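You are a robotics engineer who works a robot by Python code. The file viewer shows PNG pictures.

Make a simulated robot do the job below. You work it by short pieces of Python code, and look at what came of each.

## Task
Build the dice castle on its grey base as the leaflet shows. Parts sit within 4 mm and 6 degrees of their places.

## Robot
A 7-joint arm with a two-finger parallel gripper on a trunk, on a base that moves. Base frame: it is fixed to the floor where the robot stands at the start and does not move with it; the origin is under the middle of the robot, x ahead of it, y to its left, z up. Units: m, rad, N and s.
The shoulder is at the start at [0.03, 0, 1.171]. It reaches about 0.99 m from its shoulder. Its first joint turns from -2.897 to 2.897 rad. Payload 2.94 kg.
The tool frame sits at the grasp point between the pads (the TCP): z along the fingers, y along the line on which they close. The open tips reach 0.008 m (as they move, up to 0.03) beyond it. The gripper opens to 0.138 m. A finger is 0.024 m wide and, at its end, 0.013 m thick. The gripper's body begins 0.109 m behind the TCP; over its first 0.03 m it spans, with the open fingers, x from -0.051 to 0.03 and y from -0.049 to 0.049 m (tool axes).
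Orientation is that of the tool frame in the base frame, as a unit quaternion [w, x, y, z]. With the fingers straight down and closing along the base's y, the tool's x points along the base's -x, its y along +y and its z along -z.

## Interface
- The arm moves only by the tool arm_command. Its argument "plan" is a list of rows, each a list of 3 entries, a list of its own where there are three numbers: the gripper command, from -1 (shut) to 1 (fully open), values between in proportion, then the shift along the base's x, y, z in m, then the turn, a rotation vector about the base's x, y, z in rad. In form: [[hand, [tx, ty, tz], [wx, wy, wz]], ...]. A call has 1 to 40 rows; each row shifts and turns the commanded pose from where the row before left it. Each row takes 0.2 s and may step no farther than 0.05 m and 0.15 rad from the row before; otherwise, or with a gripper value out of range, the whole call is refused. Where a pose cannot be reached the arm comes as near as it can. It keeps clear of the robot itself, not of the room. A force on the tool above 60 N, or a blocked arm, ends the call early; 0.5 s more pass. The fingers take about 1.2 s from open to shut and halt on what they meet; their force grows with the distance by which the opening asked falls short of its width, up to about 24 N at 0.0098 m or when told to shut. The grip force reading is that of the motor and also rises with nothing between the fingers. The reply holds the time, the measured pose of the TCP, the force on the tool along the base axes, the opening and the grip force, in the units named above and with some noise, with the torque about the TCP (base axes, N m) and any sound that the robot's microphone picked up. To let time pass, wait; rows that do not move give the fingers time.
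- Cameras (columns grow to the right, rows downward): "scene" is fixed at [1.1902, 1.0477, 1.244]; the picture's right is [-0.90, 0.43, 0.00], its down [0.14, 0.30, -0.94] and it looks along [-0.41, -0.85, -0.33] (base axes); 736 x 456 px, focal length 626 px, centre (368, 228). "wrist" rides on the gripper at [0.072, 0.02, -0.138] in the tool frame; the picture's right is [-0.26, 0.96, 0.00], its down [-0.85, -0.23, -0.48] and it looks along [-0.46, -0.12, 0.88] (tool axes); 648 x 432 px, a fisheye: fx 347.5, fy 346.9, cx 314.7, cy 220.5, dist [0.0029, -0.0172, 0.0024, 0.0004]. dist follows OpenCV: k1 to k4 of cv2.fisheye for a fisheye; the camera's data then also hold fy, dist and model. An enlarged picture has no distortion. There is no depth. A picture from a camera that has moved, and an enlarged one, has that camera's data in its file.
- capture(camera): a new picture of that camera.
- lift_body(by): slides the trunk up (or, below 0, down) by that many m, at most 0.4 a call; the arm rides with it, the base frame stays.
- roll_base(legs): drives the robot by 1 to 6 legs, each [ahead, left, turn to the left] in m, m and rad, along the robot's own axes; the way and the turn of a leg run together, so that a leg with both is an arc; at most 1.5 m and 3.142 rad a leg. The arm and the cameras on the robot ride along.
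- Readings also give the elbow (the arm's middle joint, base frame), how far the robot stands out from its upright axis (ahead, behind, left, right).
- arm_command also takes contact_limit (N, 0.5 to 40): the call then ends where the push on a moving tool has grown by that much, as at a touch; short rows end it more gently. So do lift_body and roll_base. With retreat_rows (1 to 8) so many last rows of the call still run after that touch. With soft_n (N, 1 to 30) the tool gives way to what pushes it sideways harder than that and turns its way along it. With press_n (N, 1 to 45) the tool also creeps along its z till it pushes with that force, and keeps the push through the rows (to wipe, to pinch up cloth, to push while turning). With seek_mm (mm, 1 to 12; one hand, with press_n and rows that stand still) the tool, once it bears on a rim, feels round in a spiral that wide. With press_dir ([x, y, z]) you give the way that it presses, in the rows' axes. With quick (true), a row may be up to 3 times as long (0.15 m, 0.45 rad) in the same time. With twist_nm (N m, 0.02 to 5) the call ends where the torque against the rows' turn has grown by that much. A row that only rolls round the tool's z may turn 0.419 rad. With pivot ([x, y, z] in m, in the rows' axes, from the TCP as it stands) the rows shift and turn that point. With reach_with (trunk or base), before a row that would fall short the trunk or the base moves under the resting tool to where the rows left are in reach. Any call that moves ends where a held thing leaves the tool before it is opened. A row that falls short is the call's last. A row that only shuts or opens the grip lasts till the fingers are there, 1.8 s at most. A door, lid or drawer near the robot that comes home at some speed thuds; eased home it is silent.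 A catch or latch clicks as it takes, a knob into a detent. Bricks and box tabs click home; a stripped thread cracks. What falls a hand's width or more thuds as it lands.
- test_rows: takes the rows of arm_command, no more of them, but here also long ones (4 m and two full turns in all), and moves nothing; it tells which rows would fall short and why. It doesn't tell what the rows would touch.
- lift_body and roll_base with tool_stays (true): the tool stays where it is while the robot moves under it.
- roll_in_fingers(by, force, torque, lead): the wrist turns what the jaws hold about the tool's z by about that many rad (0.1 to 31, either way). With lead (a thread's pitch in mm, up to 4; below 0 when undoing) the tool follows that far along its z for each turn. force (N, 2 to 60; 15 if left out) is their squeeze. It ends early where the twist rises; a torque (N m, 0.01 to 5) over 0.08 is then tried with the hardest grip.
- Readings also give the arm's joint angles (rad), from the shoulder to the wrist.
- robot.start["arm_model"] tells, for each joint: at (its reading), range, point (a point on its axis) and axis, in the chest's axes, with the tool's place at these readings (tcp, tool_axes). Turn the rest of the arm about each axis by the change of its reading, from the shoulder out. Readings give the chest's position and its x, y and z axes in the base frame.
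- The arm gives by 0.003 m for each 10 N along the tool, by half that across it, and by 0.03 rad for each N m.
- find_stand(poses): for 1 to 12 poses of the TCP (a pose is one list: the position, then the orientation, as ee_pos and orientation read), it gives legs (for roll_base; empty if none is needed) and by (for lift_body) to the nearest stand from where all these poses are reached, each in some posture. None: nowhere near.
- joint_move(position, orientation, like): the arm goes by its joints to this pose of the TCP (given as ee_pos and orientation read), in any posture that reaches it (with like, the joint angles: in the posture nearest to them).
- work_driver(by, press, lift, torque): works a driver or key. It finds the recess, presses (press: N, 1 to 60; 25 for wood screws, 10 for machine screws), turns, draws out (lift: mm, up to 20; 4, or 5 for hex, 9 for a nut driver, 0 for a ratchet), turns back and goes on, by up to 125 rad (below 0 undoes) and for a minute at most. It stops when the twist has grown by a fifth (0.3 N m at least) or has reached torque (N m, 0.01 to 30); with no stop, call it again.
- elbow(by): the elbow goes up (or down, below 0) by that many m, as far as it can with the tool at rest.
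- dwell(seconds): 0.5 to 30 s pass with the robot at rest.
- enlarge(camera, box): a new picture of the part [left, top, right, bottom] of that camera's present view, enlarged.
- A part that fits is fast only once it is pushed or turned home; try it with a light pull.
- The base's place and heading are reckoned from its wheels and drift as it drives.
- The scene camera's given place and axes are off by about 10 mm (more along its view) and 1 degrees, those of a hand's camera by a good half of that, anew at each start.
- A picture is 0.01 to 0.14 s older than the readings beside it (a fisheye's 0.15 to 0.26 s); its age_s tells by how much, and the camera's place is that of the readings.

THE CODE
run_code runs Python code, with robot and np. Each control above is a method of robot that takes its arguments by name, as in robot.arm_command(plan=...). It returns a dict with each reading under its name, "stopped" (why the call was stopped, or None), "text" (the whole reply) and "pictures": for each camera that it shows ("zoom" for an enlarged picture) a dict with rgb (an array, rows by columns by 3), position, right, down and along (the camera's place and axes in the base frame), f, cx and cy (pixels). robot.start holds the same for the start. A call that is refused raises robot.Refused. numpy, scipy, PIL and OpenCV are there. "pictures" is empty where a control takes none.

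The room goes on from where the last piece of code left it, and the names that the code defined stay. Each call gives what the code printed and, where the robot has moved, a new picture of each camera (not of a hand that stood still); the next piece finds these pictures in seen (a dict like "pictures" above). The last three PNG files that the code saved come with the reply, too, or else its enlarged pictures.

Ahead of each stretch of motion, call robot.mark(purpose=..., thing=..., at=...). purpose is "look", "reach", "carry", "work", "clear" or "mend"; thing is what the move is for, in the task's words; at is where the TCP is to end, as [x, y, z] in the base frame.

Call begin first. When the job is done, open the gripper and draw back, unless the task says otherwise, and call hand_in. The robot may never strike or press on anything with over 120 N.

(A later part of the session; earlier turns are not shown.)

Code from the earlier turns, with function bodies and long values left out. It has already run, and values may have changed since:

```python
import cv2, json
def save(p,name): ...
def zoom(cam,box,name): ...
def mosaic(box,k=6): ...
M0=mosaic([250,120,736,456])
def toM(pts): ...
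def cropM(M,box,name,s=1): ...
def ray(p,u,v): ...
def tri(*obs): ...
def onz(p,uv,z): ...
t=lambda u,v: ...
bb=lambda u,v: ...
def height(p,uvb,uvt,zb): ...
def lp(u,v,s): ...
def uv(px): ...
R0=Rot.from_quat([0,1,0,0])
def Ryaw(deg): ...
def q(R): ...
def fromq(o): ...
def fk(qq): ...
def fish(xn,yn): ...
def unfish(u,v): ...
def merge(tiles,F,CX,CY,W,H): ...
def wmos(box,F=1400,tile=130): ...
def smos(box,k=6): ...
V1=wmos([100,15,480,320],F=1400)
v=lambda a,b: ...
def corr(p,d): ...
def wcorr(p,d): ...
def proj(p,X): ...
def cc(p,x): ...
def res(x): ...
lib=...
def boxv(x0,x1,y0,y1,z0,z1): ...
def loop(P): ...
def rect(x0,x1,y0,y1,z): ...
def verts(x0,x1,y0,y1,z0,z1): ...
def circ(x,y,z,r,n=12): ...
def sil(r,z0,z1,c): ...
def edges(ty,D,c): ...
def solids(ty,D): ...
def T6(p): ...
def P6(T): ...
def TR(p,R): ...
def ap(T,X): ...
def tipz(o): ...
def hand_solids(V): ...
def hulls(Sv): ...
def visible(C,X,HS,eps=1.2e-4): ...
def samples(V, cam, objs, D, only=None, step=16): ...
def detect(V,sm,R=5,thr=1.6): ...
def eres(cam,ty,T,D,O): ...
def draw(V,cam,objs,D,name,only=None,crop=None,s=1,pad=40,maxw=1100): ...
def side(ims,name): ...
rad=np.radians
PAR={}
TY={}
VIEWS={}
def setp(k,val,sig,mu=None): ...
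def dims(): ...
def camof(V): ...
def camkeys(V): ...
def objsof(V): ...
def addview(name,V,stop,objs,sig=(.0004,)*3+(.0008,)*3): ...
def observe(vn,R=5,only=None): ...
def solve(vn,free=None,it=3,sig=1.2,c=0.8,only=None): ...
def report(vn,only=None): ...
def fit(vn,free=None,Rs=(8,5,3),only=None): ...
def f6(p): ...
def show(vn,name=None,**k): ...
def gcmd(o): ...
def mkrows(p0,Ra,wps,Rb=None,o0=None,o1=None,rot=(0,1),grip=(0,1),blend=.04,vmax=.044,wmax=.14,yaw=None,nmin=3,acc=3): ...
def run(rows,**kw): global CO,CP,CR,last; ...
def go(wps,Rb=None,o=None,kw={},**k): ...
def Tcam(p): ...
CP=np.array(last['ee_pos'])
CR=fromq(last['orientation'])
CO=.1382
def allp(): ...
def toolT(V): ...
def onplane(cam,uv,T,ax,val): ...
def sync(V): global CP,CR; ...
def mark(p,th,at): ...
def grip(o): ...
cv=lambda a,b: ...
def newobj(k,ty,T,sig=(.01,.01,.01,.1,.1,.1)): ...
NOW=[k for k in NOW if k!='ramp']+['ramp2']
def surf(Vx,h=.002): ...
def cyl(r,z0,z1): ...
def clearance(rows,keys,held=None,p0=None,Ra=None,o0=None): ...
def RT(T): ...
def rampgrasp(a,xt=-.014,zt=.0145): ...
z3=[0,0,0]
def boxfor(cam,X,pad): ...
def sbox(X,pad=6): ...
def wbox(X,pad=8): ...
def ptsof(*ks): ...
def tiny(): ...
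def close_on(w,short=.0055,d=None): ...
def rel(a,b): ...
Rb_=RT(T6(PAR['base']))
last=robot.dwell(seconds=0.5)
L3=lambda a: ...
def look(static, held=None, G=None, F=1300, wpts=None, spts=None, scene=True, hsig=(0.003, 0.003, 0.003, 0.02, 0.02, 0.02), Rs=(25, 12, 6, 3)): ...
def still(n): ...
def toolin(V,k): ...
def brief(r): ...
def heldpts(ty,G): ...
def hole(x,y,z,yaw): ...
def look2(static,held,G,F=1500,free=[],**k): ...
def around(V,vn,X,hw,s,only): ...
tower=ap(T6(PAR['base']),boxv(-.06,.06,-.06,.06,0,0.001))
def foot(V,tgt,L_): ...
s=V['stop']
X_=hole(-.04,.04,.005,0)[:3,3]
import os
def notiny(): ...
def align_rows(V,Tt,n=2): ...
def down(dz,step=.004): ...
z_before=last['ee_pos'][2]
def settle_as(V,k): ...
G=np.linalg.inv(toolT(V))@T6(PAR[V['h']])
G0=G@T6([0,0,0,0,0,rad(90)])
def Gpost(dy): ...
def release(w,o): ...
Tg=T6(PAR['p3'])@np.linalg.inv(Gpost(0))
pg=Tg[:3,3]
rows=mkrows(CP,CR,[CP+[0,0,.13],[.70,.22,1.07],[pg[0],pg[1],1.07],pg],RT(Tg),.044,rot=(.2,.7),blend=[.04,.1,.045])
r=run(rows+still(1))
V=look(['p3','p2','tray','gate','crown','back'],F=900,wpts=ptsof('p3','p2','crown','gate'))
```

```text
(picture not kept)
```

```python
sync(V);CP[2]-=.0015
G=Gpost(0);Th=hole(-.04,-.04,.158,0)@np.linalg.inv(G);ph=Th[:3,3]
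rows=mkrows(pg,CR,[pg+[0,0,.085],[.56,.13,1.02],[.75,.24,1.02],ph+[0,0,.06],ph],RT(Th),.0105,rot=(.2,.8),blend=[.045,.05,.1,.035])
NOW.remove('p3')
clearance(rows,NOW,heldpts('post',G),p0=pg,o0=.02)
r=close_on(.02,.0095,pg-CP)
if r['grasp_force']>10 and r['opening']>.015:
    mark('carry','post',ph-[0,0,.028]);r=run(rows+still(2))
    V=look(['base','rampS'],'post',G,F=1500,spts=np.r_[tower,[hole(-.04,-.04,.16,0)[:3,3]]]);s=V['stop']
    fit(['V'+s,'G'+s],free=['P4'],only=['P4']);print('P4',f6(rel('base','P4')))
    print(f6(foot(V,(-.04,-.04,0),.15)));X_=hole(-.04,-.04,.005,0)[:3,3]
    side([around(V,'V'+s,X_,(120,100),1.5,['base',V['h']]),around(V,'G'+s,X_,(90,75),2,['base',V['h']])],'a.png');notiny()
```

```text
cmd-true [1.64 -0.96 -0.97 | -0.21 -0.04 -0.23]
16 rows; held-tray 0@0, held-table 5@0, held-rampS 8@15, held-base 8@15, held-gate 20@3, finger-gate 22@1, finger-p2 28@0
t 57.0 [541.90 23.40 926.80 | -0.69 -0.12 0.11] F [-1.1, 1.2, -0.8] M [0.04, -0.03, -0.01] open 0.0198 gf 22.8 ['mean force: [-0.24, 0.12, 0.07]'] q [0.6, 0.496, -0.073, 2.059, 0.049, 0.581, -0.707] elb [0.3735, 0.1739, 1.4712]
t 60.8 [773.90 381.10 958.50 | -0.90 0.30 -8.38] F [-0.3, -0.2, -0.6] M [0.02, 0.03, -0.02] open 0.0198 gf 23.1 ['mean force: [0.14, -0.03, -0.22]'] q [-0.15, 0.761, 0.03, 1.438, -0.044, 0.949, 0.344] elb [0.4772, 0.3306, 1.4057]
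V15 base:127/0.25 rampS:27/1.44 h15:49/0.25
G15 base:124/0.26 rampS:51/0.35 h15:76/0.15
v [1.44 -2.04 -1.52 | -0.15 0.22 -0.05]
P4 [-39.83 40.68 130.15 | -0.17 0.04 -90.10]
[1.40 -2.23 9.47 | -0.64 0.29 -0.28]
at 61 s; pictures: scene, wrist, a.png
```

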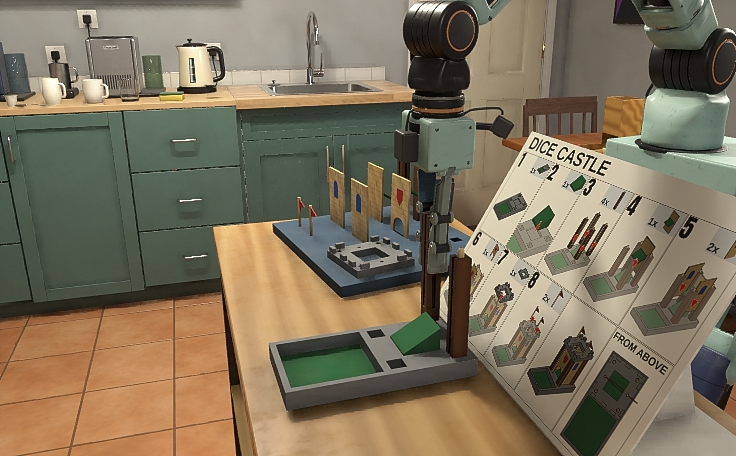

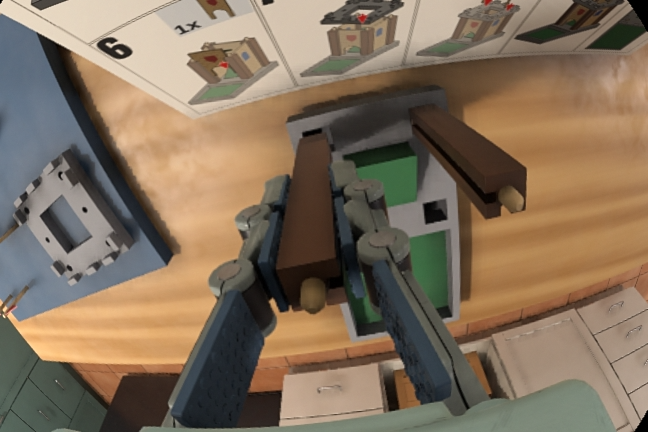

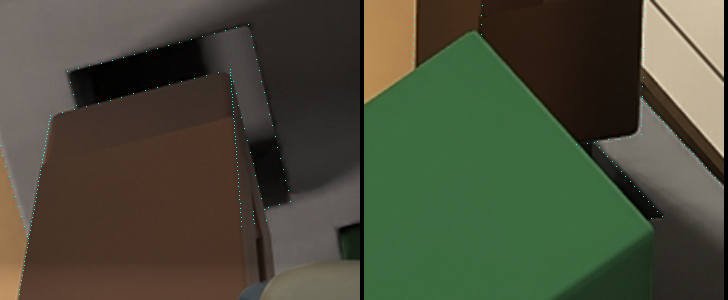

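```python
def insert_post(V,tg):
    z0=last['ee_pos'][2]
    r=run(align_rows(V,hole(tg[0],tg[1],.153,tg[2]))+down(.004,.002)+down(.022),contact_limit=6);print('sank',z0-r['ee_pos'][2])
    G=np.linalg.inv(toolT(V))@T6(PAR[V['h']])
    V=look(['base'],'post',G,spts=np.r_[tower,[hole(tg[0],tg[1],.16,0)[:3,3]]]);f=foot(V,tg,.15);print(f6(f));return V,f
V,f=insert_post(V,(-.04,-.04,0))
print(f6(P6(TR([0,0,0],R0)@np.linalg.inv(toolT(V))@T6(PAR[V['h']]))))
G0=TR([0,0,0],R0).T@T6([-.0003,-.0003,.045,rad(.3),0,0])
Tg=T6(PAR['p1'])@np.linalg.inv(Gpost(90));pg=Tg[:3,3]
Tn=toolT(V)
rows=mkrows(Tn[:3,3],RT(Tn),[Tn[:3,3]+[0,0,.13],[.70,.20,1.07],[pg[0],pg[1],1.07],pg],RT(Tg),.042,rot=(.2,.8),blend=[.04,.1,.045])
clearance(rows,NOW,p0=Tn[:3,3],Ra=RT(Tn),o0=.042);print(f6(P6(Tg@TR([0,0,0],R0))))
```

```text
cmd-true [-1.73 1.41 -0.94 | 0.18 -0.35 0.12]
align [-1.75 1.33 -6.46 | 0.59 -0.38 0.28]
t 63.6 [772.50 382.60 929.50 | -0.46 0.03 -8.26] F [0.5, -0.9, 0.1] M [-0.02, -0.04, 0.04] open 0.0198 gf 22.6 ["stopped in row 10: the force on the tool changed by as much as was asked; the commanded pose now lies on the row's line, as far along as the tool got"] q [-0.152, 0.798, 0.03, 1.464, -0.04, 0.883, 0.346] elb [0.4894, 0.33, 1.3966]
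sank 0.029000000000000026
V16 base:121/0.18 h16:30/0.30
G16 base:121/0.26 h16:42/0.27
v [-0.24 -1.20 -1.91 | -0.01 0.04 -0.12]
[-0.43 0.17 -19.90 | -0.36 0.02 -0.12]
[-0.18 0.14 45.09 | 0.23 0.04 -0.18]
22 rows; finger-p1 11@21, finger-back 13@21, finger-P4 25@0, finger-rampS 27@0, body-p1 38@21
[542.52 -118.17 928.17 | 0.03 0.29 -90.45]
at 64 s; pictures: scene, wrist, t.png
```

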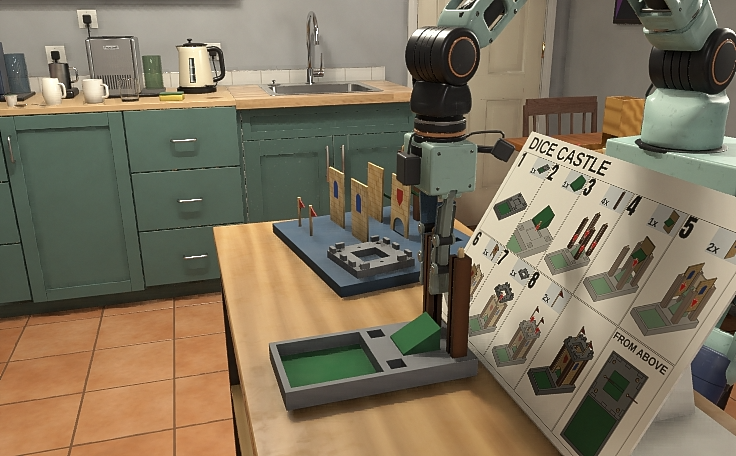

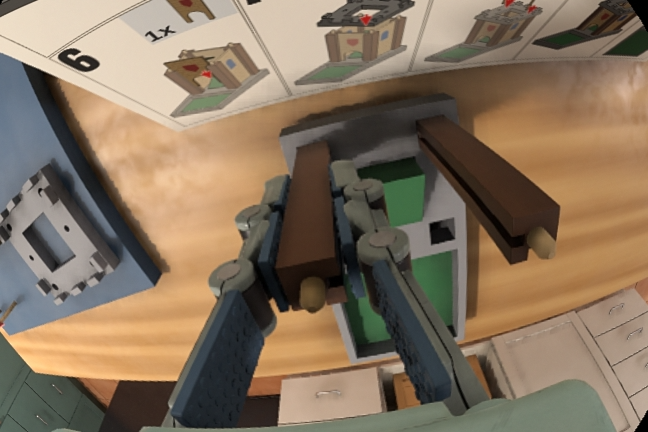

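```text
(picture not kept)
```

```python
settle_as(V,'P3');sync(V)
Tg=T6(PAR['p2'])@np.linalg.inv(Gpost(180));pg=Tg[:3,3];print(f6(P6(Tg@TR([0,0,0],R0))))
rows=mkrows(CP,CR,[CP+[0,0,.13],[.70,.20,1.07],[pg[0],pg[1],1.07],pg],RT(Tg),.042,rot=(.2,.8),blend=[.04,.1,.045])
clearance(rows,NOW,o0=.042)
mark('clear','post',CP);release(.02,.042)
mark('reach','post',pg);r=run(rows+still(1))
V=look(['p1','p2','tray','back','s1'],F=900,wpts=ptsof('p1','p2','back'))
print(f6(toolin(V,'p2')),Tg[:3,3]-toolT(V)[:3,3])
```

```text
cmd-true [-1.26 1.14 -0.42 | 0.13 -0.03 0.07]
[542.81 -48.10 928.15 | 0.00 0.27 -90.55]
21 rows; finger-P3 10@3, finger-p2 11@20, finger-back 15@20, finger-gate 20@20, finger-P4 25@0, finger-rampS 27@0, body-p2 38@20
t 64.2 [771.30 384.20 929.90 | -0.46 -0.08 -7.80] F [0.5, -0.3, 0.4] M [0.01, 0.02, -0.01] open 0.0425 gf 0.0 ['mean force: [0.02, -0.44, 0.11]'] q [-0.152, 0.796, 0.031, 1.468, -0.042, 0.88, 0.339] elb [0.4849, 0.3294, 1.3983]
t 69.2 [540.60 -45.20 925.90 | -0.16 0.16 -90.00] F [-0.1, 0.1, 0.6] M [0.01, 0.04, -0.01] open 0.0425 gf 0.0 [] q [0.506, 0.613, -0.349, 1.892, 0.309, 0.689, 0.538] elb [0.4056, 0.1666, 1.4424]
V17 tray:3/0.13 back:51/0.52 p1:90/1.05 p2:118/0.48
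v [0.32 0.67 -1.21 | 0.04 0.03 -0.11]
[0.35 3.12 -46.46 | 0.21 0.18 -179.56] [ 0.0032 -0.0007  0.0015]
at 69 s; pictures: scene, wrist, t.png
```

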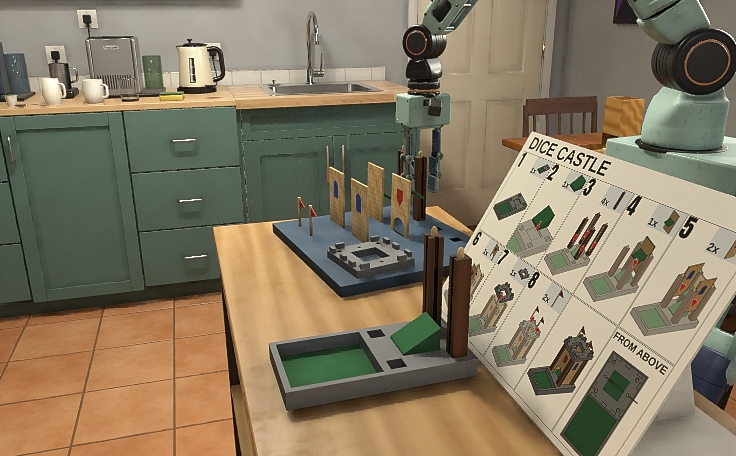

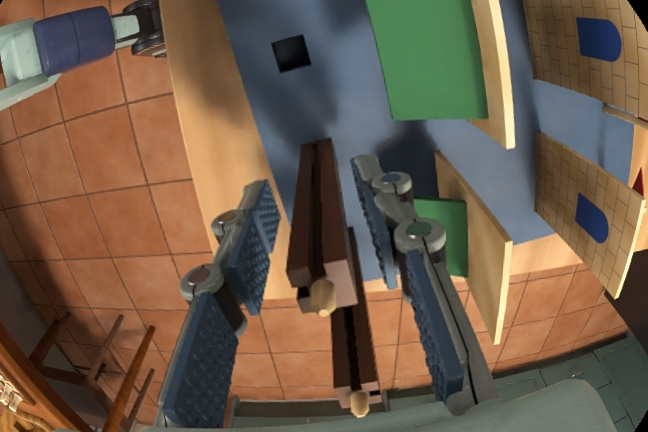

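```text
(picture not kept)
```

```python
def carry_post(V,k,dy,tg,via):
    sync(V)
    G=Gpost(dy);pg=(T6(PAR[k])@np.linalg.inv(G))[:3,3];Th=hole(tg[0],tg[1],.158,tg[2])@np.linalg.inv(G);ph=Th[:3,3]
    rows=mkrows(pg,CR,[pg+[0,0,.085],[.555,.13,1.02],via,ph+[0,0,.06],ph],RT(Th),.0105,rot=(.25,.9),blend=[.045,.05,.1,.03])
    NOW.remove(k);clearance(rows,NOW,heldpts('post',G),p0=pg,o0=.02)
    tr=robot.test_rows(plan=rows)
    if not tr.get('every row is in reach',None) and 'every row' not in tr['text']: print(tr['text']);return V
    r=close_on(.02,.0095,pg-CP)
    if r['grasp_force']>10 and r['opening']>.015:
        mark('carry','post',ph-[0,0,.028]);r=run(rows+still(2))
        V=look(['base'],'post',G,F=1500,wpts=np.r_[ptsof('base'),ap(Th,[[0,0,-.06]])],spts=np.r_[tower,[hole(tg[0],tg[1],.16,0)[:3,3]]]);s=V['stop']
        print(f6(foot(V,tg,.15)));X_=hole(tg[0],tg[1],.005,0)[:3,3]
        side([around(V,'V'+s,X_,(120,100),1.5,['base',V['h']]),around(V,'G'+s,X_,(90,75),2,['base',V['h']])],'a.png');notiny()
    return V
V=carry_post(V,'p2',180,(.04,.04,180),[.835,.25,1.02])
```

```text
cmd-true [3.17 -0.68 1.46 | 0.18 0.09 -0.44]
21 rows; held-tray 0@0, held-table 5@0, held-base 8@20, held-rampS 9@20, held-gate 18@5, finger-gate 23@0, finger-back 24@0, held-back 28@1
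t 70.7 [544.20 -46.00 927.20 | -0.08 0.57 -90.16] F [-1.1, 0.4, 0.0] M [0.0, 0.07, 0.0] open 0.0201 gf 24.2 ['mean force: [-0.94, -0.29, 0.18]'] q [0.499, 0.62, -0.354, 1.874, 0.304, 0.707, 0.548] elb [0.406, 0.1646, 1.4441]
t 75.4 [868.40 449.60 957.90 | -0.33 0.14 -8.72] F [-0.5, 0.5, 0.1] M [-0.02, 0.0, -0.01] open 0.0201 gf 23.8 ['mean force: [-0.22, 0.59, -0.29]'] q [-0.239, 1.101, 0.012, 0.778, -0.019, 1.267, 0.405] elb [0.5359, 0.3671, 1.3033]
V18 base:162/0.28 h18:96/0.40
G18 base:100/0.21 h18:39/0.50
v [0.19 -2.39 -0.60 | 0.01 0.07 0.03]
[2.22 1.01 8.49 | 0.20 0.39 -0.67]
at 75 s; pictures: scene, wrist, a.png
```

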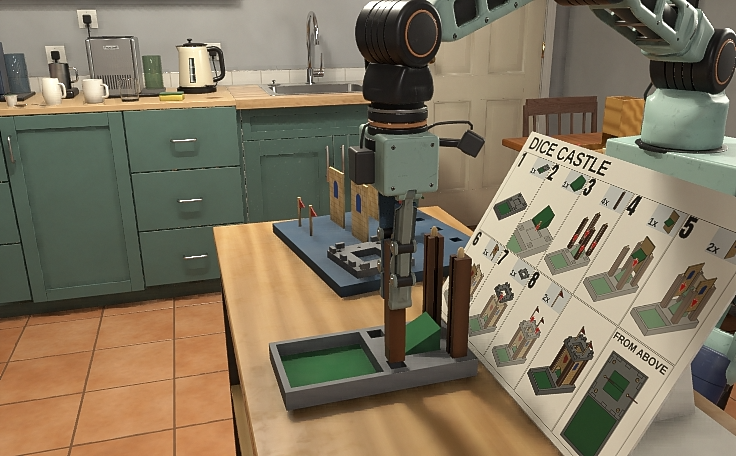

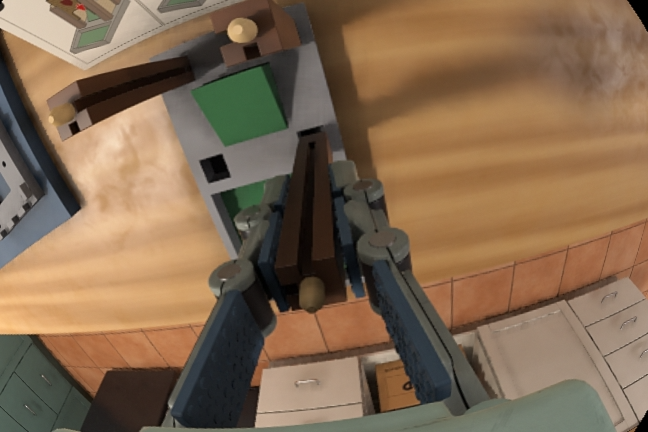

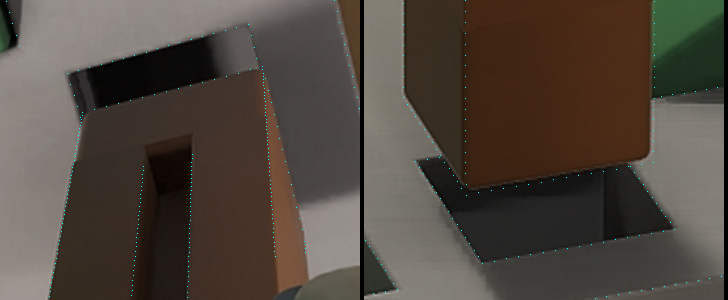

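```python
V,f=insert_post(V,(.04,.04,180))
if f[2]<-.019:
    settle_as(V,'P2');sync(V)
    Tg=T6(PAR['p1'])@np.linalg.inv(Gpost(90));pg=Tg[:3,3]+[.002,0,0]
    rows=mkrows(CP,CR,[CP+[0,0,.13],[.72,.20,1.07],[pg[0],pg[1],1.07],pg],RT(Tg),.042,rot=(.2,.8),blend=[.04,.1,.045])
    clearance(rows,NOW,o0=.042)
    mark('clear','post',CP);release(.02,.042)
    mark('reach','post',pg);r=run(rows+still(1))
    V=look(['p1','tray','back','s1'],F=900,wpts=ptsof('p1','back'))
    print(f6(toolin(V,'p1')),Tg[:3,3]-toolT(V)[:3,3])
```

```text
cmd-true [-3.52 -0.08 0.10 | 0.04 -0.25 0.35]
align [-3.01 -0.20 -5.48 | -0.25 -0.36 0.67]
t 77.8 [863.50 450.90 929.70 | -0.59 -0.30 -7.80] F [-1.4, 1.7, 5.9] M [0.04, 0.05, 0.0] open 0.0201 gf 24.0 [] q [-0.241, 1.112, 0.012, 0.843, -0.023, 1.185, 0.394] elb [0.536, 0.367, 1.3032]
sank 0.028200000000000003
V19 base:134/0.27 h19:88/0.46
G19 base:99/0.20 h19:18/0.29
v [-0.52 -1.27 -0.22 | 0.03 -0.16 -0.02]
[-0.22 -0.04 -20.67 | 0.08 -0.08 0.60]
cmd-true [0.53 0.20 -2.74 | -0.01 0.40 -0.18]
24 rows; finger-p1 9@23, finger-P2 10@3, finger-back 12@23, body-p1 39@23
t 79.0 [863.50 450.70 929.70 | -0.59 -0.30 -7.80] F [-0.4, 1.5, 0.7] M [-0.02, 0.0, -0.03] open 0.0424 gf 0.2 ['mean force: [0.18, -0.09, 0.07]'] q [-0.241, 1.108, 0.012, 0.845, -0.024, 1.185, 0.396] elb [0.536, 0.367, 1.3032]
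t 84.2 [542.20 -116.20 926.60 | 0.16 0.32 -90.32] F [0.2, -0.1, -0.7] M [0.0, 0.0, -0.02] open 0.0424 gf 0.1 [] q [0.611, 0.73, -0.37, 1.674, 0.337, 0.806, 0.447] elb [0.4167, 0.1235, 1.4183]
V20 tray:4/0.70 back:89/0.39 p1:153/0.45
v [-0.77 -0.14 1.79 | 0.01 0.05 -0.18]
[-1.94 -1.62 -44.32 | 0.11 0.39 -89.94] [ 0.002   0.0013 -0.0007]
at 84 s; pictures: scene, wrist, t.png
```

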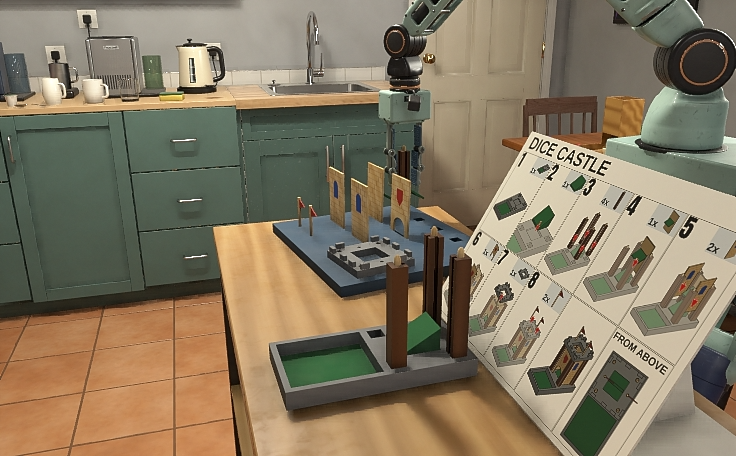

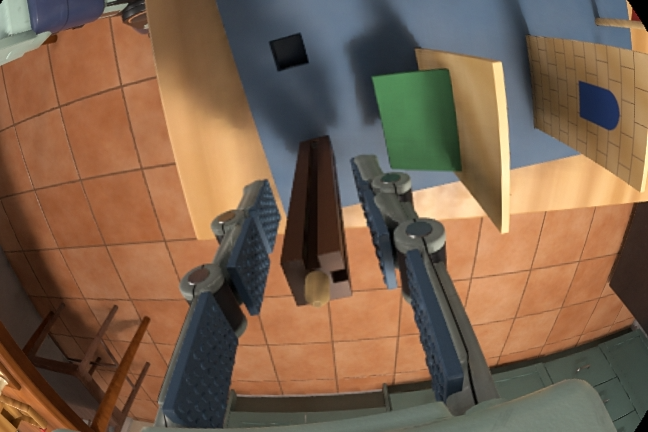

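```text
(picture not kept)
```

```python
VB=V
V=carry_post(V,'p1',90,(.04,-.04,90),[.81,.24,1.02])
```

```text
cmd-true [4.01 1.31 -0.68 | -0.11 -0.09 -0.06]
21 rows; held-tray 0@0, held-table 5@0, held-base 8@20, held-rampS 9@20, held-gate 16@6, finger-back 22@0, held-back 26@2
t 85.4 [544.30 -115.90 924.60 | 0.08 0.40 -90.32] F [-0.1, -0.1, 0.3] M [0.0, 0.01, 0.03] open 0.02 gf 23.3 ['mean force: [-0.2, -0.19, -0.24]'] q [0.607, 0.731, -0.37, 1.674, 0.339, 0.805, 0.45] elb [0.4191, 0.1269, 1.4169]
t 90.2 [857.00 374.70 955.20 | 0.00 0.00 -8.49] F [0.5, 0.1, 0.1] M [0.04, 0.02, -0.03] open 0.02 gf 23.4 ['mean force: [-0.14, -0.06, -0.69]'] q [-0.133, 1.0, -0.003, 0.988, 0.003, 1.155, 0.279] elb [0.5279, 0.331, 1.3367]
V21 base:152/0.39 h21:114/0.42
G21 base:91/0.22 h21:47/0.40
v [0.41 -1.28 -0.06 | -0.05 -0.01 0.03]
[4.99 3.07 9.07 | -0.32 -0.38 -0.00]
at 90 s; pictures: scene, wrist, a.png
```

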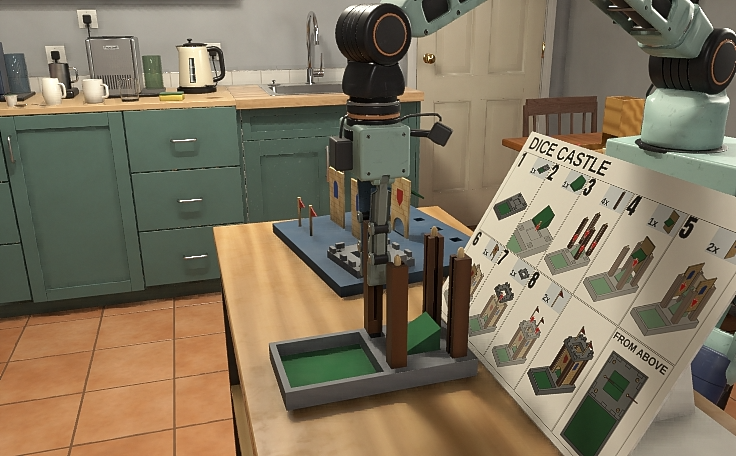

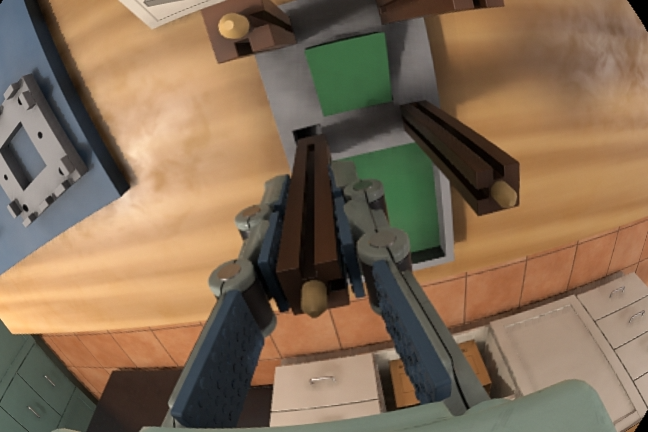

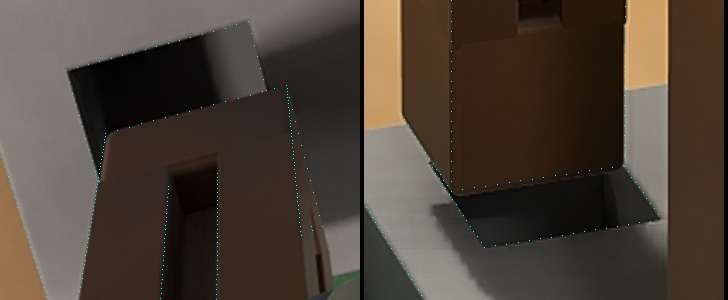

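```python
V,f=insert_post(V,(.04,-.04,90))
c1=camof(V1)
for k,att,fre in(('gate',[(744,768),(922,725)],[(717,633),(892,587)]),('back',[(443,798),(594,762)],[(423,683),(573,644)])):
    T=T6(PAR[k]);print(k,[onplane(c1,v(*u),T,0,-.002) for u in att])
    ya=onplane(c1,v(*att[0]),T,0,-.002)[1];print('  free',onplane(c1,v(*fre[0]),T,1,ya))
X_,e=tri((c1,v(892,587)),(camof(M0),t(945,362)));print(ap(np.linalg.inv(T6(PAR['gate'])),X_),e)
```

```text
cmd-true [-5.58 -2.35 2.27 | -0.12 0.05 0.07]
align [-4.80 -2.96 -6.08 | 0.37 0.33 0.00]
t 92.0 [851.60 369.70 947.20 | 0.48 0.31 -8.49] F [-0.4, 0.3, 1.2] M [0.11, 0.0, 0.02] open 0.02 gf 22.9 ["stopped in row 6: the force on the tool changed by as much as was asked; the commanded pose now lies on the row's line, as far along as the tool got"] q [-0.12, 0.991, 0.002, 1.03, 0.009, 1.124, 0.267] elb [0.5274, 0.3247, 1.3418]
sank 0.008000000000000007
V22 base:135/0.54 h22:86/0.32
G22 base:90/0.25 h22:45/0.34
v [-0.68 -0.85 -0.98 | -0.12 -0.05 0.03]
[-0.58 -0.37 -0.76 | 0.32 0.19 -0.25]
gate [array([-0.002 , -0.0268, -0.0154]), array([-0.002 ,  0.0265, -0.0165])]
  free [-0.037  -0.0268 -0.0367]
back [array([-0.002 , -0.0283, -0.0534]), array([-0.002 ,  0.0262, -0.053 ])]
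  free [-0.0362 -0.0283 -0.0746]
[-0.0374  0.0263 -0.0359] [0.0004, 0.0004]
at 92 s; pictures: scene, wrist, t.png
```

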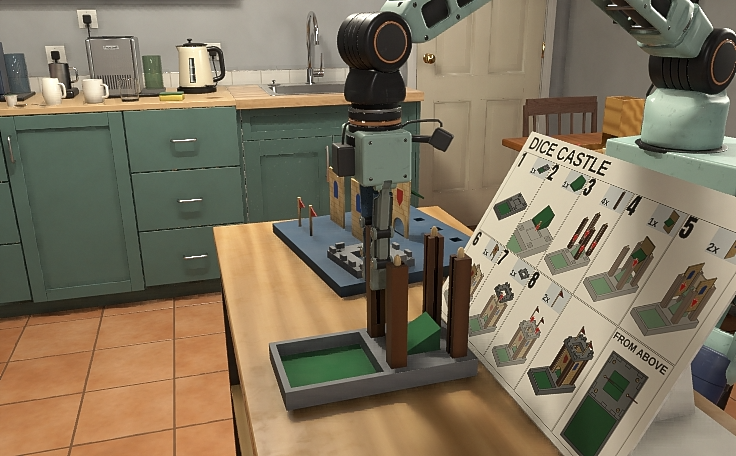

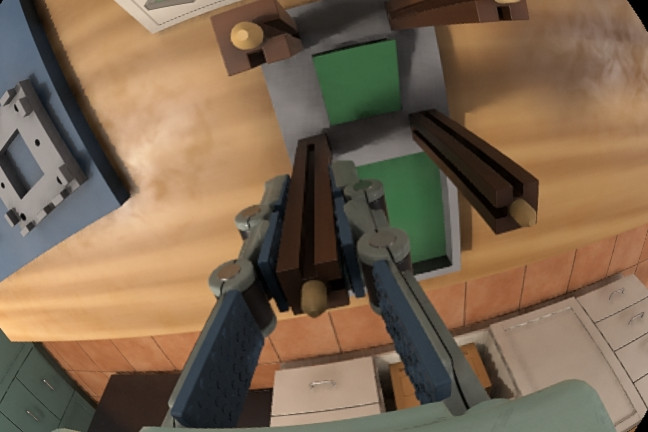

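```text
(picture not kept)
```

```python
s=V['stop'];X_=hole(.04,-.04,.0,0)[:3,3];ims=[around(V,'V'+s,X_,(100,80),2,['base',V['h']]),around(V,'G'+s,X_,(70,55),3,['base',V['h']])]
sync(V);G=np.linalg.inv(toolT(V))@T6(PAR[V['h']])
d=Rb_.apply([.0007,.0005,.0004])
r=run([[gcmd(CO),L3(d),z3]]+down(.003,.0015)+down(.021),contact_limit=6)
V=look(['base'],'post',G,spts=np.r_[tower,[hole(.04,-.04,.16,0)[:3,3]]]);f=foot(V,(.04,-.04,90),.15);print(f6(f))
side(ims,'a.png');notiny()
```

```text
cmd-true [-1.66 1.67 0.65 | 0.13 0.16 -0.04]
t 93.5 [853.10 370.70 945.90 | 0.03 0.34 -8.49] F [0.7, -0.1, 0.3] M [0.07, -0.02, 0.01] open 0.02 gf 23.1 ["stopped in row 5: the force on the tool changed by as much as was asked; the commanded pose now lies on the row's line, as far along as the tool got"] q [-0.124, 0.997, -0.002, 1.021, 0.005, 1.131, 0.271] elb [0.5262, 0.325, 1.3392]
V23 base:147/0.61 h23:97/0.27
G23 base:90/0.27 h23:42/0.36
v [0.05 -1.03 -0.40 | -0.10 0.01 -0.03]
[0.11 -0.02 -0.44 | 0.33 -0.50 -0.06]
at 93 s; pictures: scene, wrist, a.png
```

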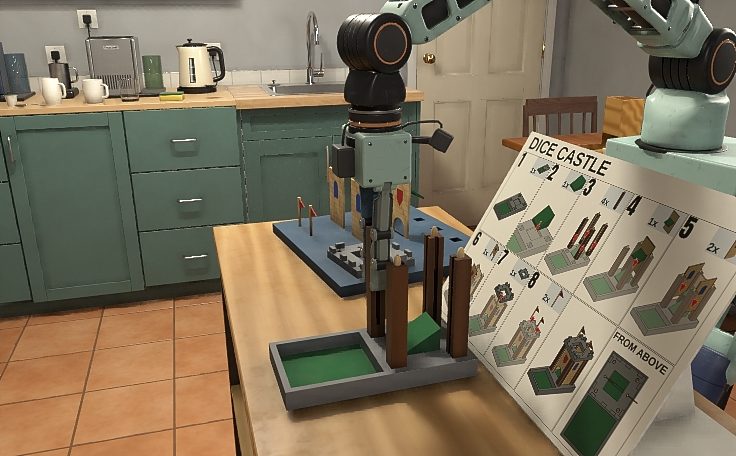

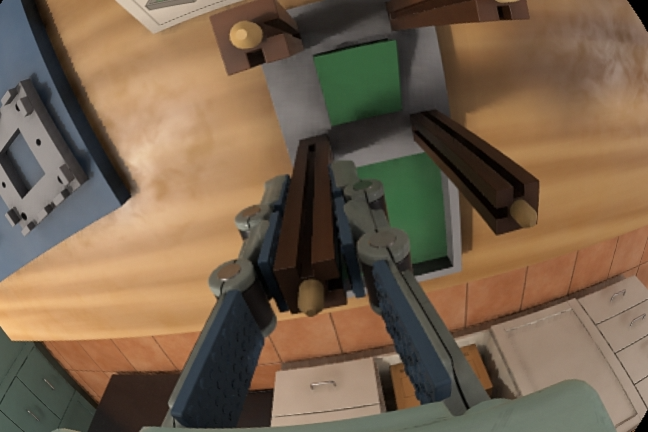

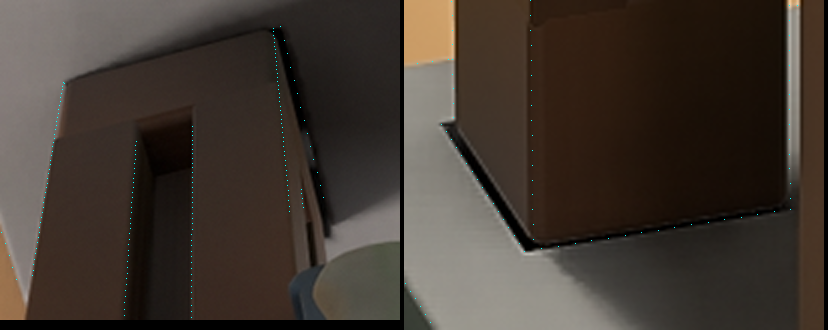

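```python
s=V['stop']
def raw(vn,X,hw,s_,gam=1):
    Vv=VIEWS[vn];u=proj(camof(Vv),X).astype(int);im=Vv['rgb'][max(0,u[1]-hw[1]):u[1]+hw[1],max(0,u[0]-hw[0]):u[0]+hw[0]]
    im=(255*(im/255.)**gam).astype(np.uint8);return cv2.resize(im,None,fx=s_,fy=s_,interpolation=cv2.INTER_CUBIC)
side([raw('V'+s,X_,(100,80),3,.7),raw('G'+s,X_,(70,55),4.4,.7)],'a.png')
side([show('V'+s,only=[V['h']],maxw=700),show('G'+s,only=[V['h']],maxw=700)],'b.png')
```

```text
at 93 s; pictures: a.png, b.png
```

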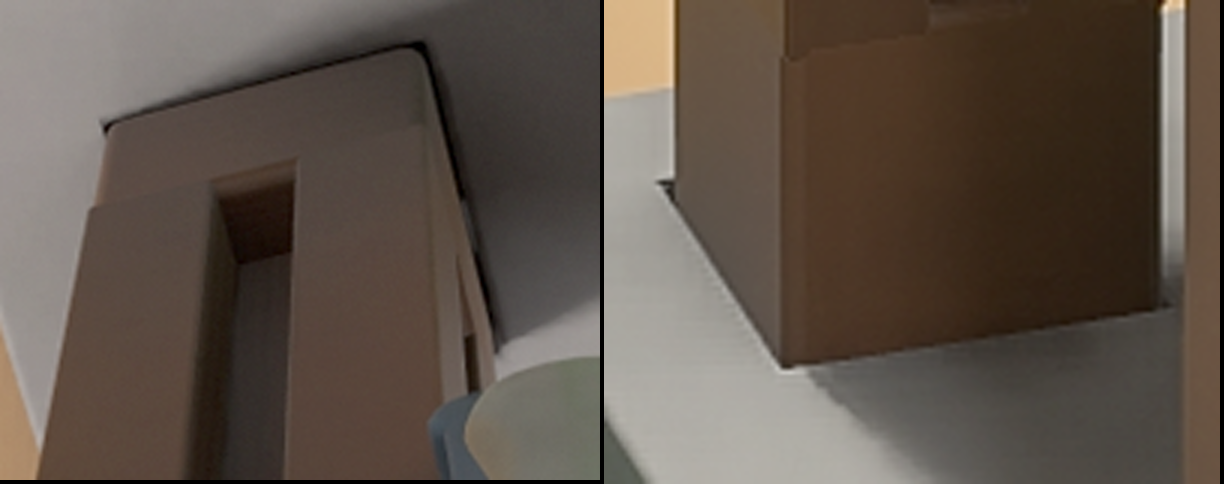

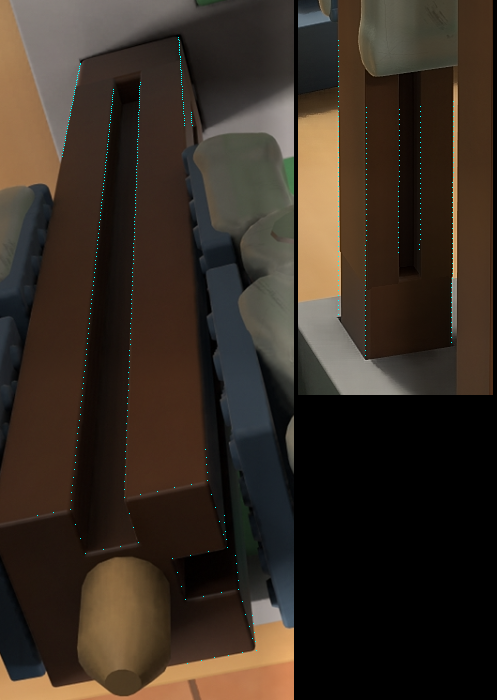

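```python
sync(V);G=np.linalg.inv(toolT(V))@T6(PAR[V['h']])
mark('work','post',CP-[0,0,.018])
r=run(still(3),press_n=8,seek_mm=1)
V=look(['base'],'post',G,spts=np.r_[tower,[hole(.04,-.04,.16,0)[:3,3]]]);f=foot(V,(.04,-.04,90),.15);print(f6(f));s=V['stop']
side([raw('V'+s,X_,(100,80),2,.7),raw('G'+s,X_,(70,55),3,.7)],'a.png');notiny()
```

```text
cmd-true [-0.37 2.31 -0.10 | 0.05 -0.07 -0.08]
t 111.5 [852.00 370.00 927.80 | 0.35 0.09 -7.68] F [1.7, 1.7, 8.9] M [0.04, -0.06, -0.11] open 0.02 gf 22.9 ['mean force: [0.55, 1.68, 7.0]', 'the tool went since the first touch: [-0.0002, -0.0003, -0.0007]'] q [-0.122, 1.018, 0.0, 1.038, 0.007, 1.087, 0.258] elb [0.5293, 0.3273, 1.3312]
V24 base:144/0.70 h24:91/0.22
G24 base:90/0.21 h24:33/0.27
v [1.36 0.59 -1.16 | -0.09 0.14 -0.96]
[-0.04 0.62 -19.79 | 0.95 -0.19 -0.32]
at 112 s; pictures: scene, wrist, a.png
```

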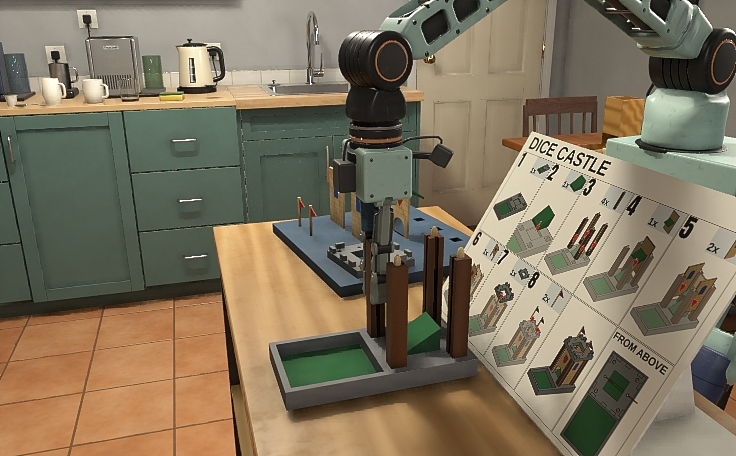

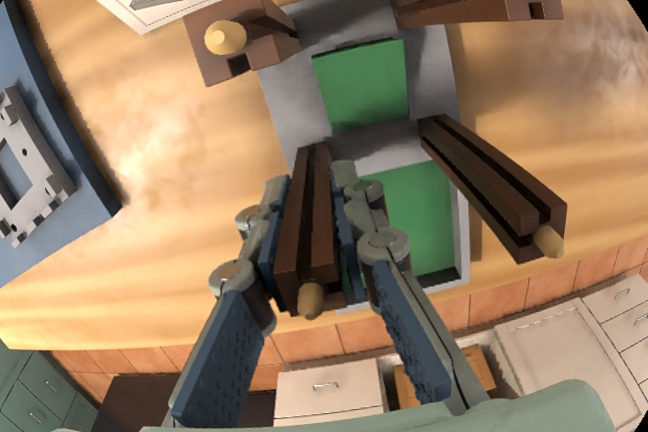

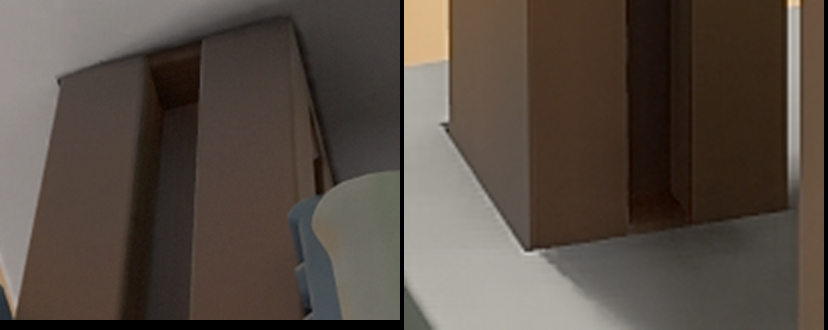

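```python
lib=lib.replace("z=-.018 if ty=='gate' else -.05","z=-.016 if ty=='gate' else -.053").replace("(-.043,z-.023)] for y in(-.029,.029) for dz in(-.005,.004)","(-.0385,z-.021)] for y in(-.028,.028) for dz in(-.006,.001)");exec(lib)
settle_as(V,'P1');sync(V)
for k,tg in dict(P1=(.04,-.04,90),P2=(.04,.04,180),P3=(-.04,-.04,0),P4=(-.04,.04,-90)).items(): newobj(k,'post',hole(tg[0],tg[1],.13,tg[2]),(.002,.002,.0005,.01,.01,.02))
def Gwall(dy,depth): return TR([0,0,0],R0).T@T6([-.0003,-.0003,depth-.028,0,0,rad(dy)])
def upright(k):
    c=ap(T6(PAR[k]),[0,0,-.1215]);return T6([c[0],c[1],c[2]+.1215,0,0,PAR['tray'][5]])
G=Gwall(90,.047);Tg=upright('back')@np.linalg.inv(G);pg=Tg[:3,3];print(f6(P6(Tg@TR([0,0,0],R0))))
CR=fromq(last['orientation'])
rows=mkrows(CP,CR,[CP+[0,0,.13],[.73,.15,1.07],[pg[0],pg[1],1.05],pg],RT(Tg),.042,.036,rot=(.2,.8),grip=(.3,.5),blend=[.04,.1,.045])
clearance(rows,NOW,o0=.042)
mark('clear','post',CP);release(.02,.042)
mark('reach','back wall',pg);r=run(rows+[[gcmd(.036),z3,z3]])
V=look(['tray','back','s1'],F=900,wpts=ptsof('s1','back'))
print(f6(toolin(V,'back')),Tg[:3,3]-toolT(V)[:3,3])
towerbox=sbox(ap(T6(PAR['base']),boxv(-.06,.07,-.06,.06,-.01,.15)))
addview('GT',smos(towerbox),V['stop'],NOW);PP=['P1','P2','P3','P4'];fit(['GT'],free=PP);report(['GT'])
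for k in PP: print(k,f6(rel('base',k)))
show('GT','a.png',only=PP+['rampS']);notiny()
```

```text
cmd-true [-1.52 2.07 1.89 | 0.10 -0.15 1.09]
[623.06 -98.60 933.52 | 0.00 0.00 -90.25]
21 rows; finger-P1 9@3, finger-back 9@20, finger-P2 26@0, body-P1 37@0
t 112.7 [852.10 368.90 926.00 | 0.24 0.10 -7.91] F [-0.6, -0.1, -0.2] M [-0.06, 0.02, -0.01] open 0.042 gf 0.1 ['mean force: [0.24, 0.59, -0.26]'] q [-0.122, 1.016, 0.0, 1.044, 0.007, 1.082, 0.26] elb [0.5321, 0.3296, 1.333]
t 117.5 [620.40 -98.70 929.50 | 0.33 0.16 -90.97] F [-0.4, 0.0, 0.3] M [0.02, 0.01, 0.02] open 0.0348 gf 0.0 [] q [0.524, 0.812, -0.347, 1.494, 0.325, 0.901, 0.614] elb [0.446, 0.1365, 1.3952]
V25 tray:4/0.57 back:84/0.29 s1:105/0.39
v [-0.24 -1.14 -0.08 | 0.02 0.06 0.00]
[-0.43 -3.42 -21.82 | 0.41 1.98 -90.74] [0.0039 0.003  0.0029]
GT tray:19/0.21 base:87/0.15 crown:48/0.09 gate:26/0.33 back:10/0.32 s1:6/0.12 s2:28/0.17 rampS:34/0.33 P4:126/0.20 P3:155/0.19 P2:74/0.26 P1:122/0.20
P1 [39.92 -39.59 130.26 | 0.18 -0.09 89.89]
P2 [40.09 40.55 130.35 | 0.23 -0.12 179.78]
P3 [-40.04 -39.60 130.21 | 0.10 -0.06 -0.14]
P4 [-40.08 40.08 130.01 | 0.03 -0.04 -89.81]
at 117 s; pictures: scene, wrist, a.png
```

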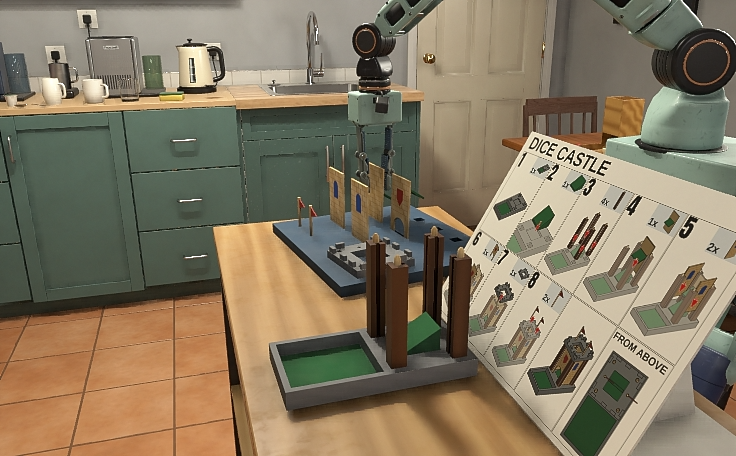

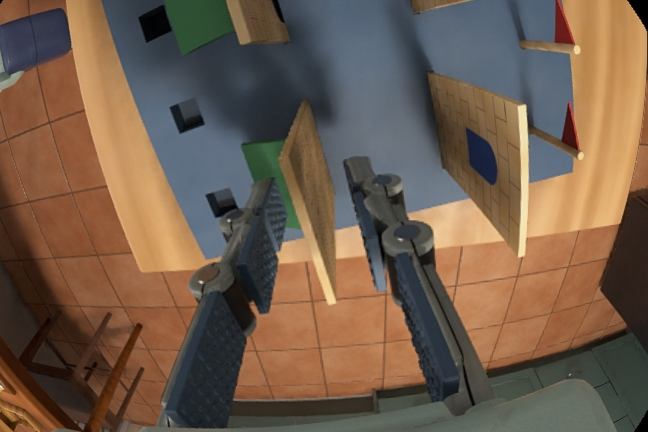

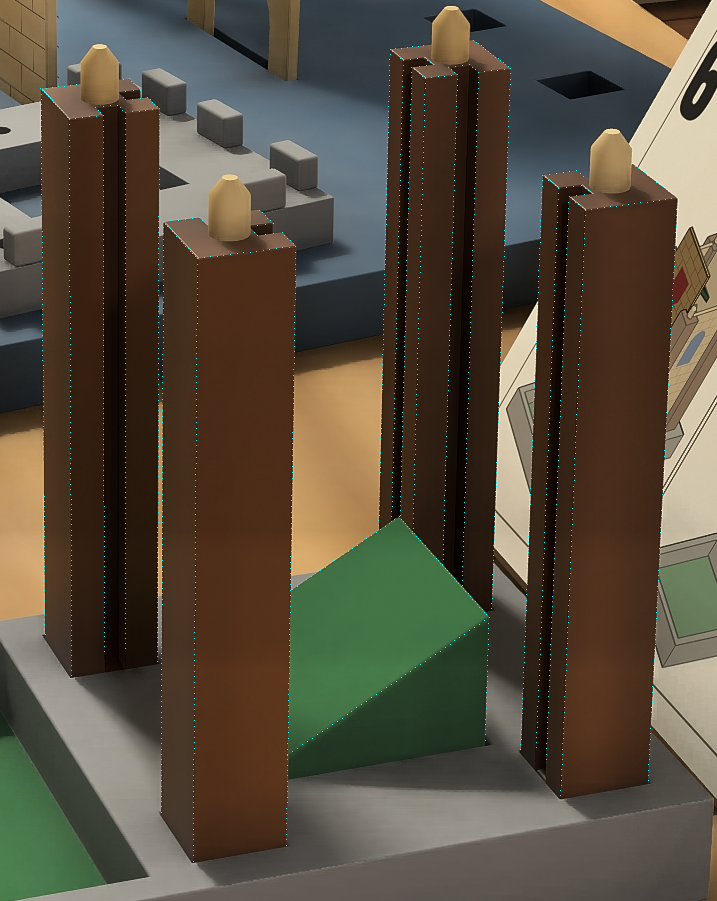

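```python
def close_thin(Tg):
    d=Tg[:3,3]-CP;w=(RT(Tg)*CR.inv()).as_rotvec()
    return run([[gcmd((CO+.016)/2),L3(d/2),L3(w/2)],[gcmd(.016),L3(d/2),L3(w/2)],[-1,z3,z3]])
sync(V)
Th=hole(-.04,0,.13+.018+.129,180)@np.linalg.inv(G);ph=Th[:3,3]+[-.002,0,0]
zc=ph[2]+.02
rows=mkrows(pg,RT(Tg),[[pg[0],pg[1],zc],[.76,.30,zc],ph],RT(Th),0,yaw=172,rot=(.22,.97),blend=[.06,.1])
NOW.remove('back');clearance(rows,NOW,heldpts('back',G),p0=pg,Ra=RT(Tg),o0=.004);tr=robot.test_rows(plan=rows);print(tr['text'])
if 'every row' in tr['text']:
    r=close_thin(Tg)
```

```text
cmd-true [3.93 2.96 2.88 | -0.34 -0.16 0.79]
29 rows; held-tray 1@1, held-P3 3@28, held-P4 4@28, held-table 5@0
every row is in reach
t 118.9 [624.30 -94.50 932.30 | -0.24 -0.08 -90.16] F [-0.5, -0.4, -1.1] M [-0.02, -0.01, 0.0] open 0.0039 gf 21.8 [] q [0.511, 0.801, -0.349, 1.503, 0.318, 0.89, 0.614] elb [0.4479, 0.1405, 1.3996]
at 119 s; pictures: scene, wrist
```

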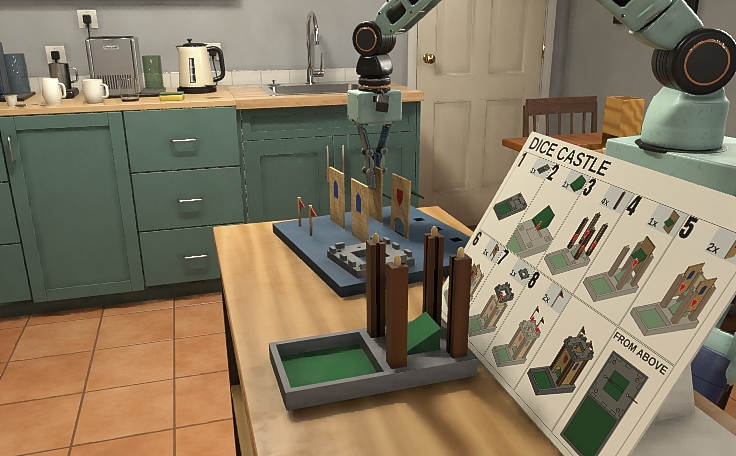

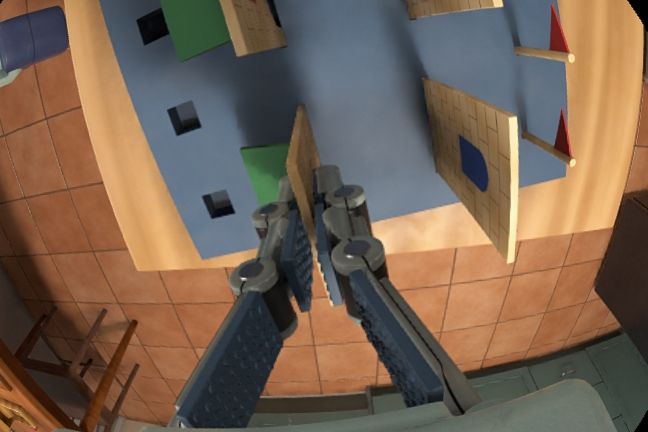

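```python
zc=ph[2]+.025
rows=mkrows(CP,CR,[[CP[0],CP[1],zc],[ph[0],ph[1],zc],ph],RT(Th),0,yaw=172,rot=(.2,.95),blend=[.06,.03])
clearance(rows,NOW,heldpts('back',G),o0=.004)
mark('carry','back wall',ph-[0,0,.148]);r=run(rows+still(2))
tops=ap(T6(PAR['base']),boxv(-.055,.055,-.055,.055,.11,.145))
def look_wall(ty,G,Th,static):
    hp=ap(Th@G,boxv(-.004,.004,-.036,.036,-.13,0))
    return look(static,ty,G,F=1500,wpts=np.r_[tops,tower,hp],spts=np.r_[tops,hp])
V=look_wall('back',G,Th,['base']+PP);s=V['stop']
print(f6(foot(V,(-.04,0,180),.129)))
side([show('V'+s,only=PP+[V['h']],maxw=900),show('G'+s,only=PP+[V['h']],maxw=900)],'a.png');notiny()
```

```text
29 rows; held-tray 1@1, held-P3 3@28, held-P4 4@28, held-table 5@0
t 125.5 [777.40 427.50 1101.50 | -0.01 -0.16 81.56] F [-0.9, 0.2, -0.4] M [0.01, 0.02, 0.0] open 0.0039 gf 21.6 ['mean force: [0.17, -0.4, -0.53]'] q [-0.058, 0.651, 0.3, 1.223, -0.188, 1.293, -1.07] elb [0.4504, 0.3101, 1.4354]
V26 base:155/0.44 P4:27/0.27 P3:33/0.53 P2:49/0.49 P1:76/0.92 h26:65/0.43
G26 P4:53/0.29 P3:112/0.21 P2:27/0.32 P1:69/0.23 h26:67/0.21
v [0.59 -1.54 -0.44 | 0.34 -0.17 -0.00]
[-1.68 6.12 149.35 | 0.16 -0.43 -0.34]
at 125 s; pictures: scene, wrist, a.png
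```

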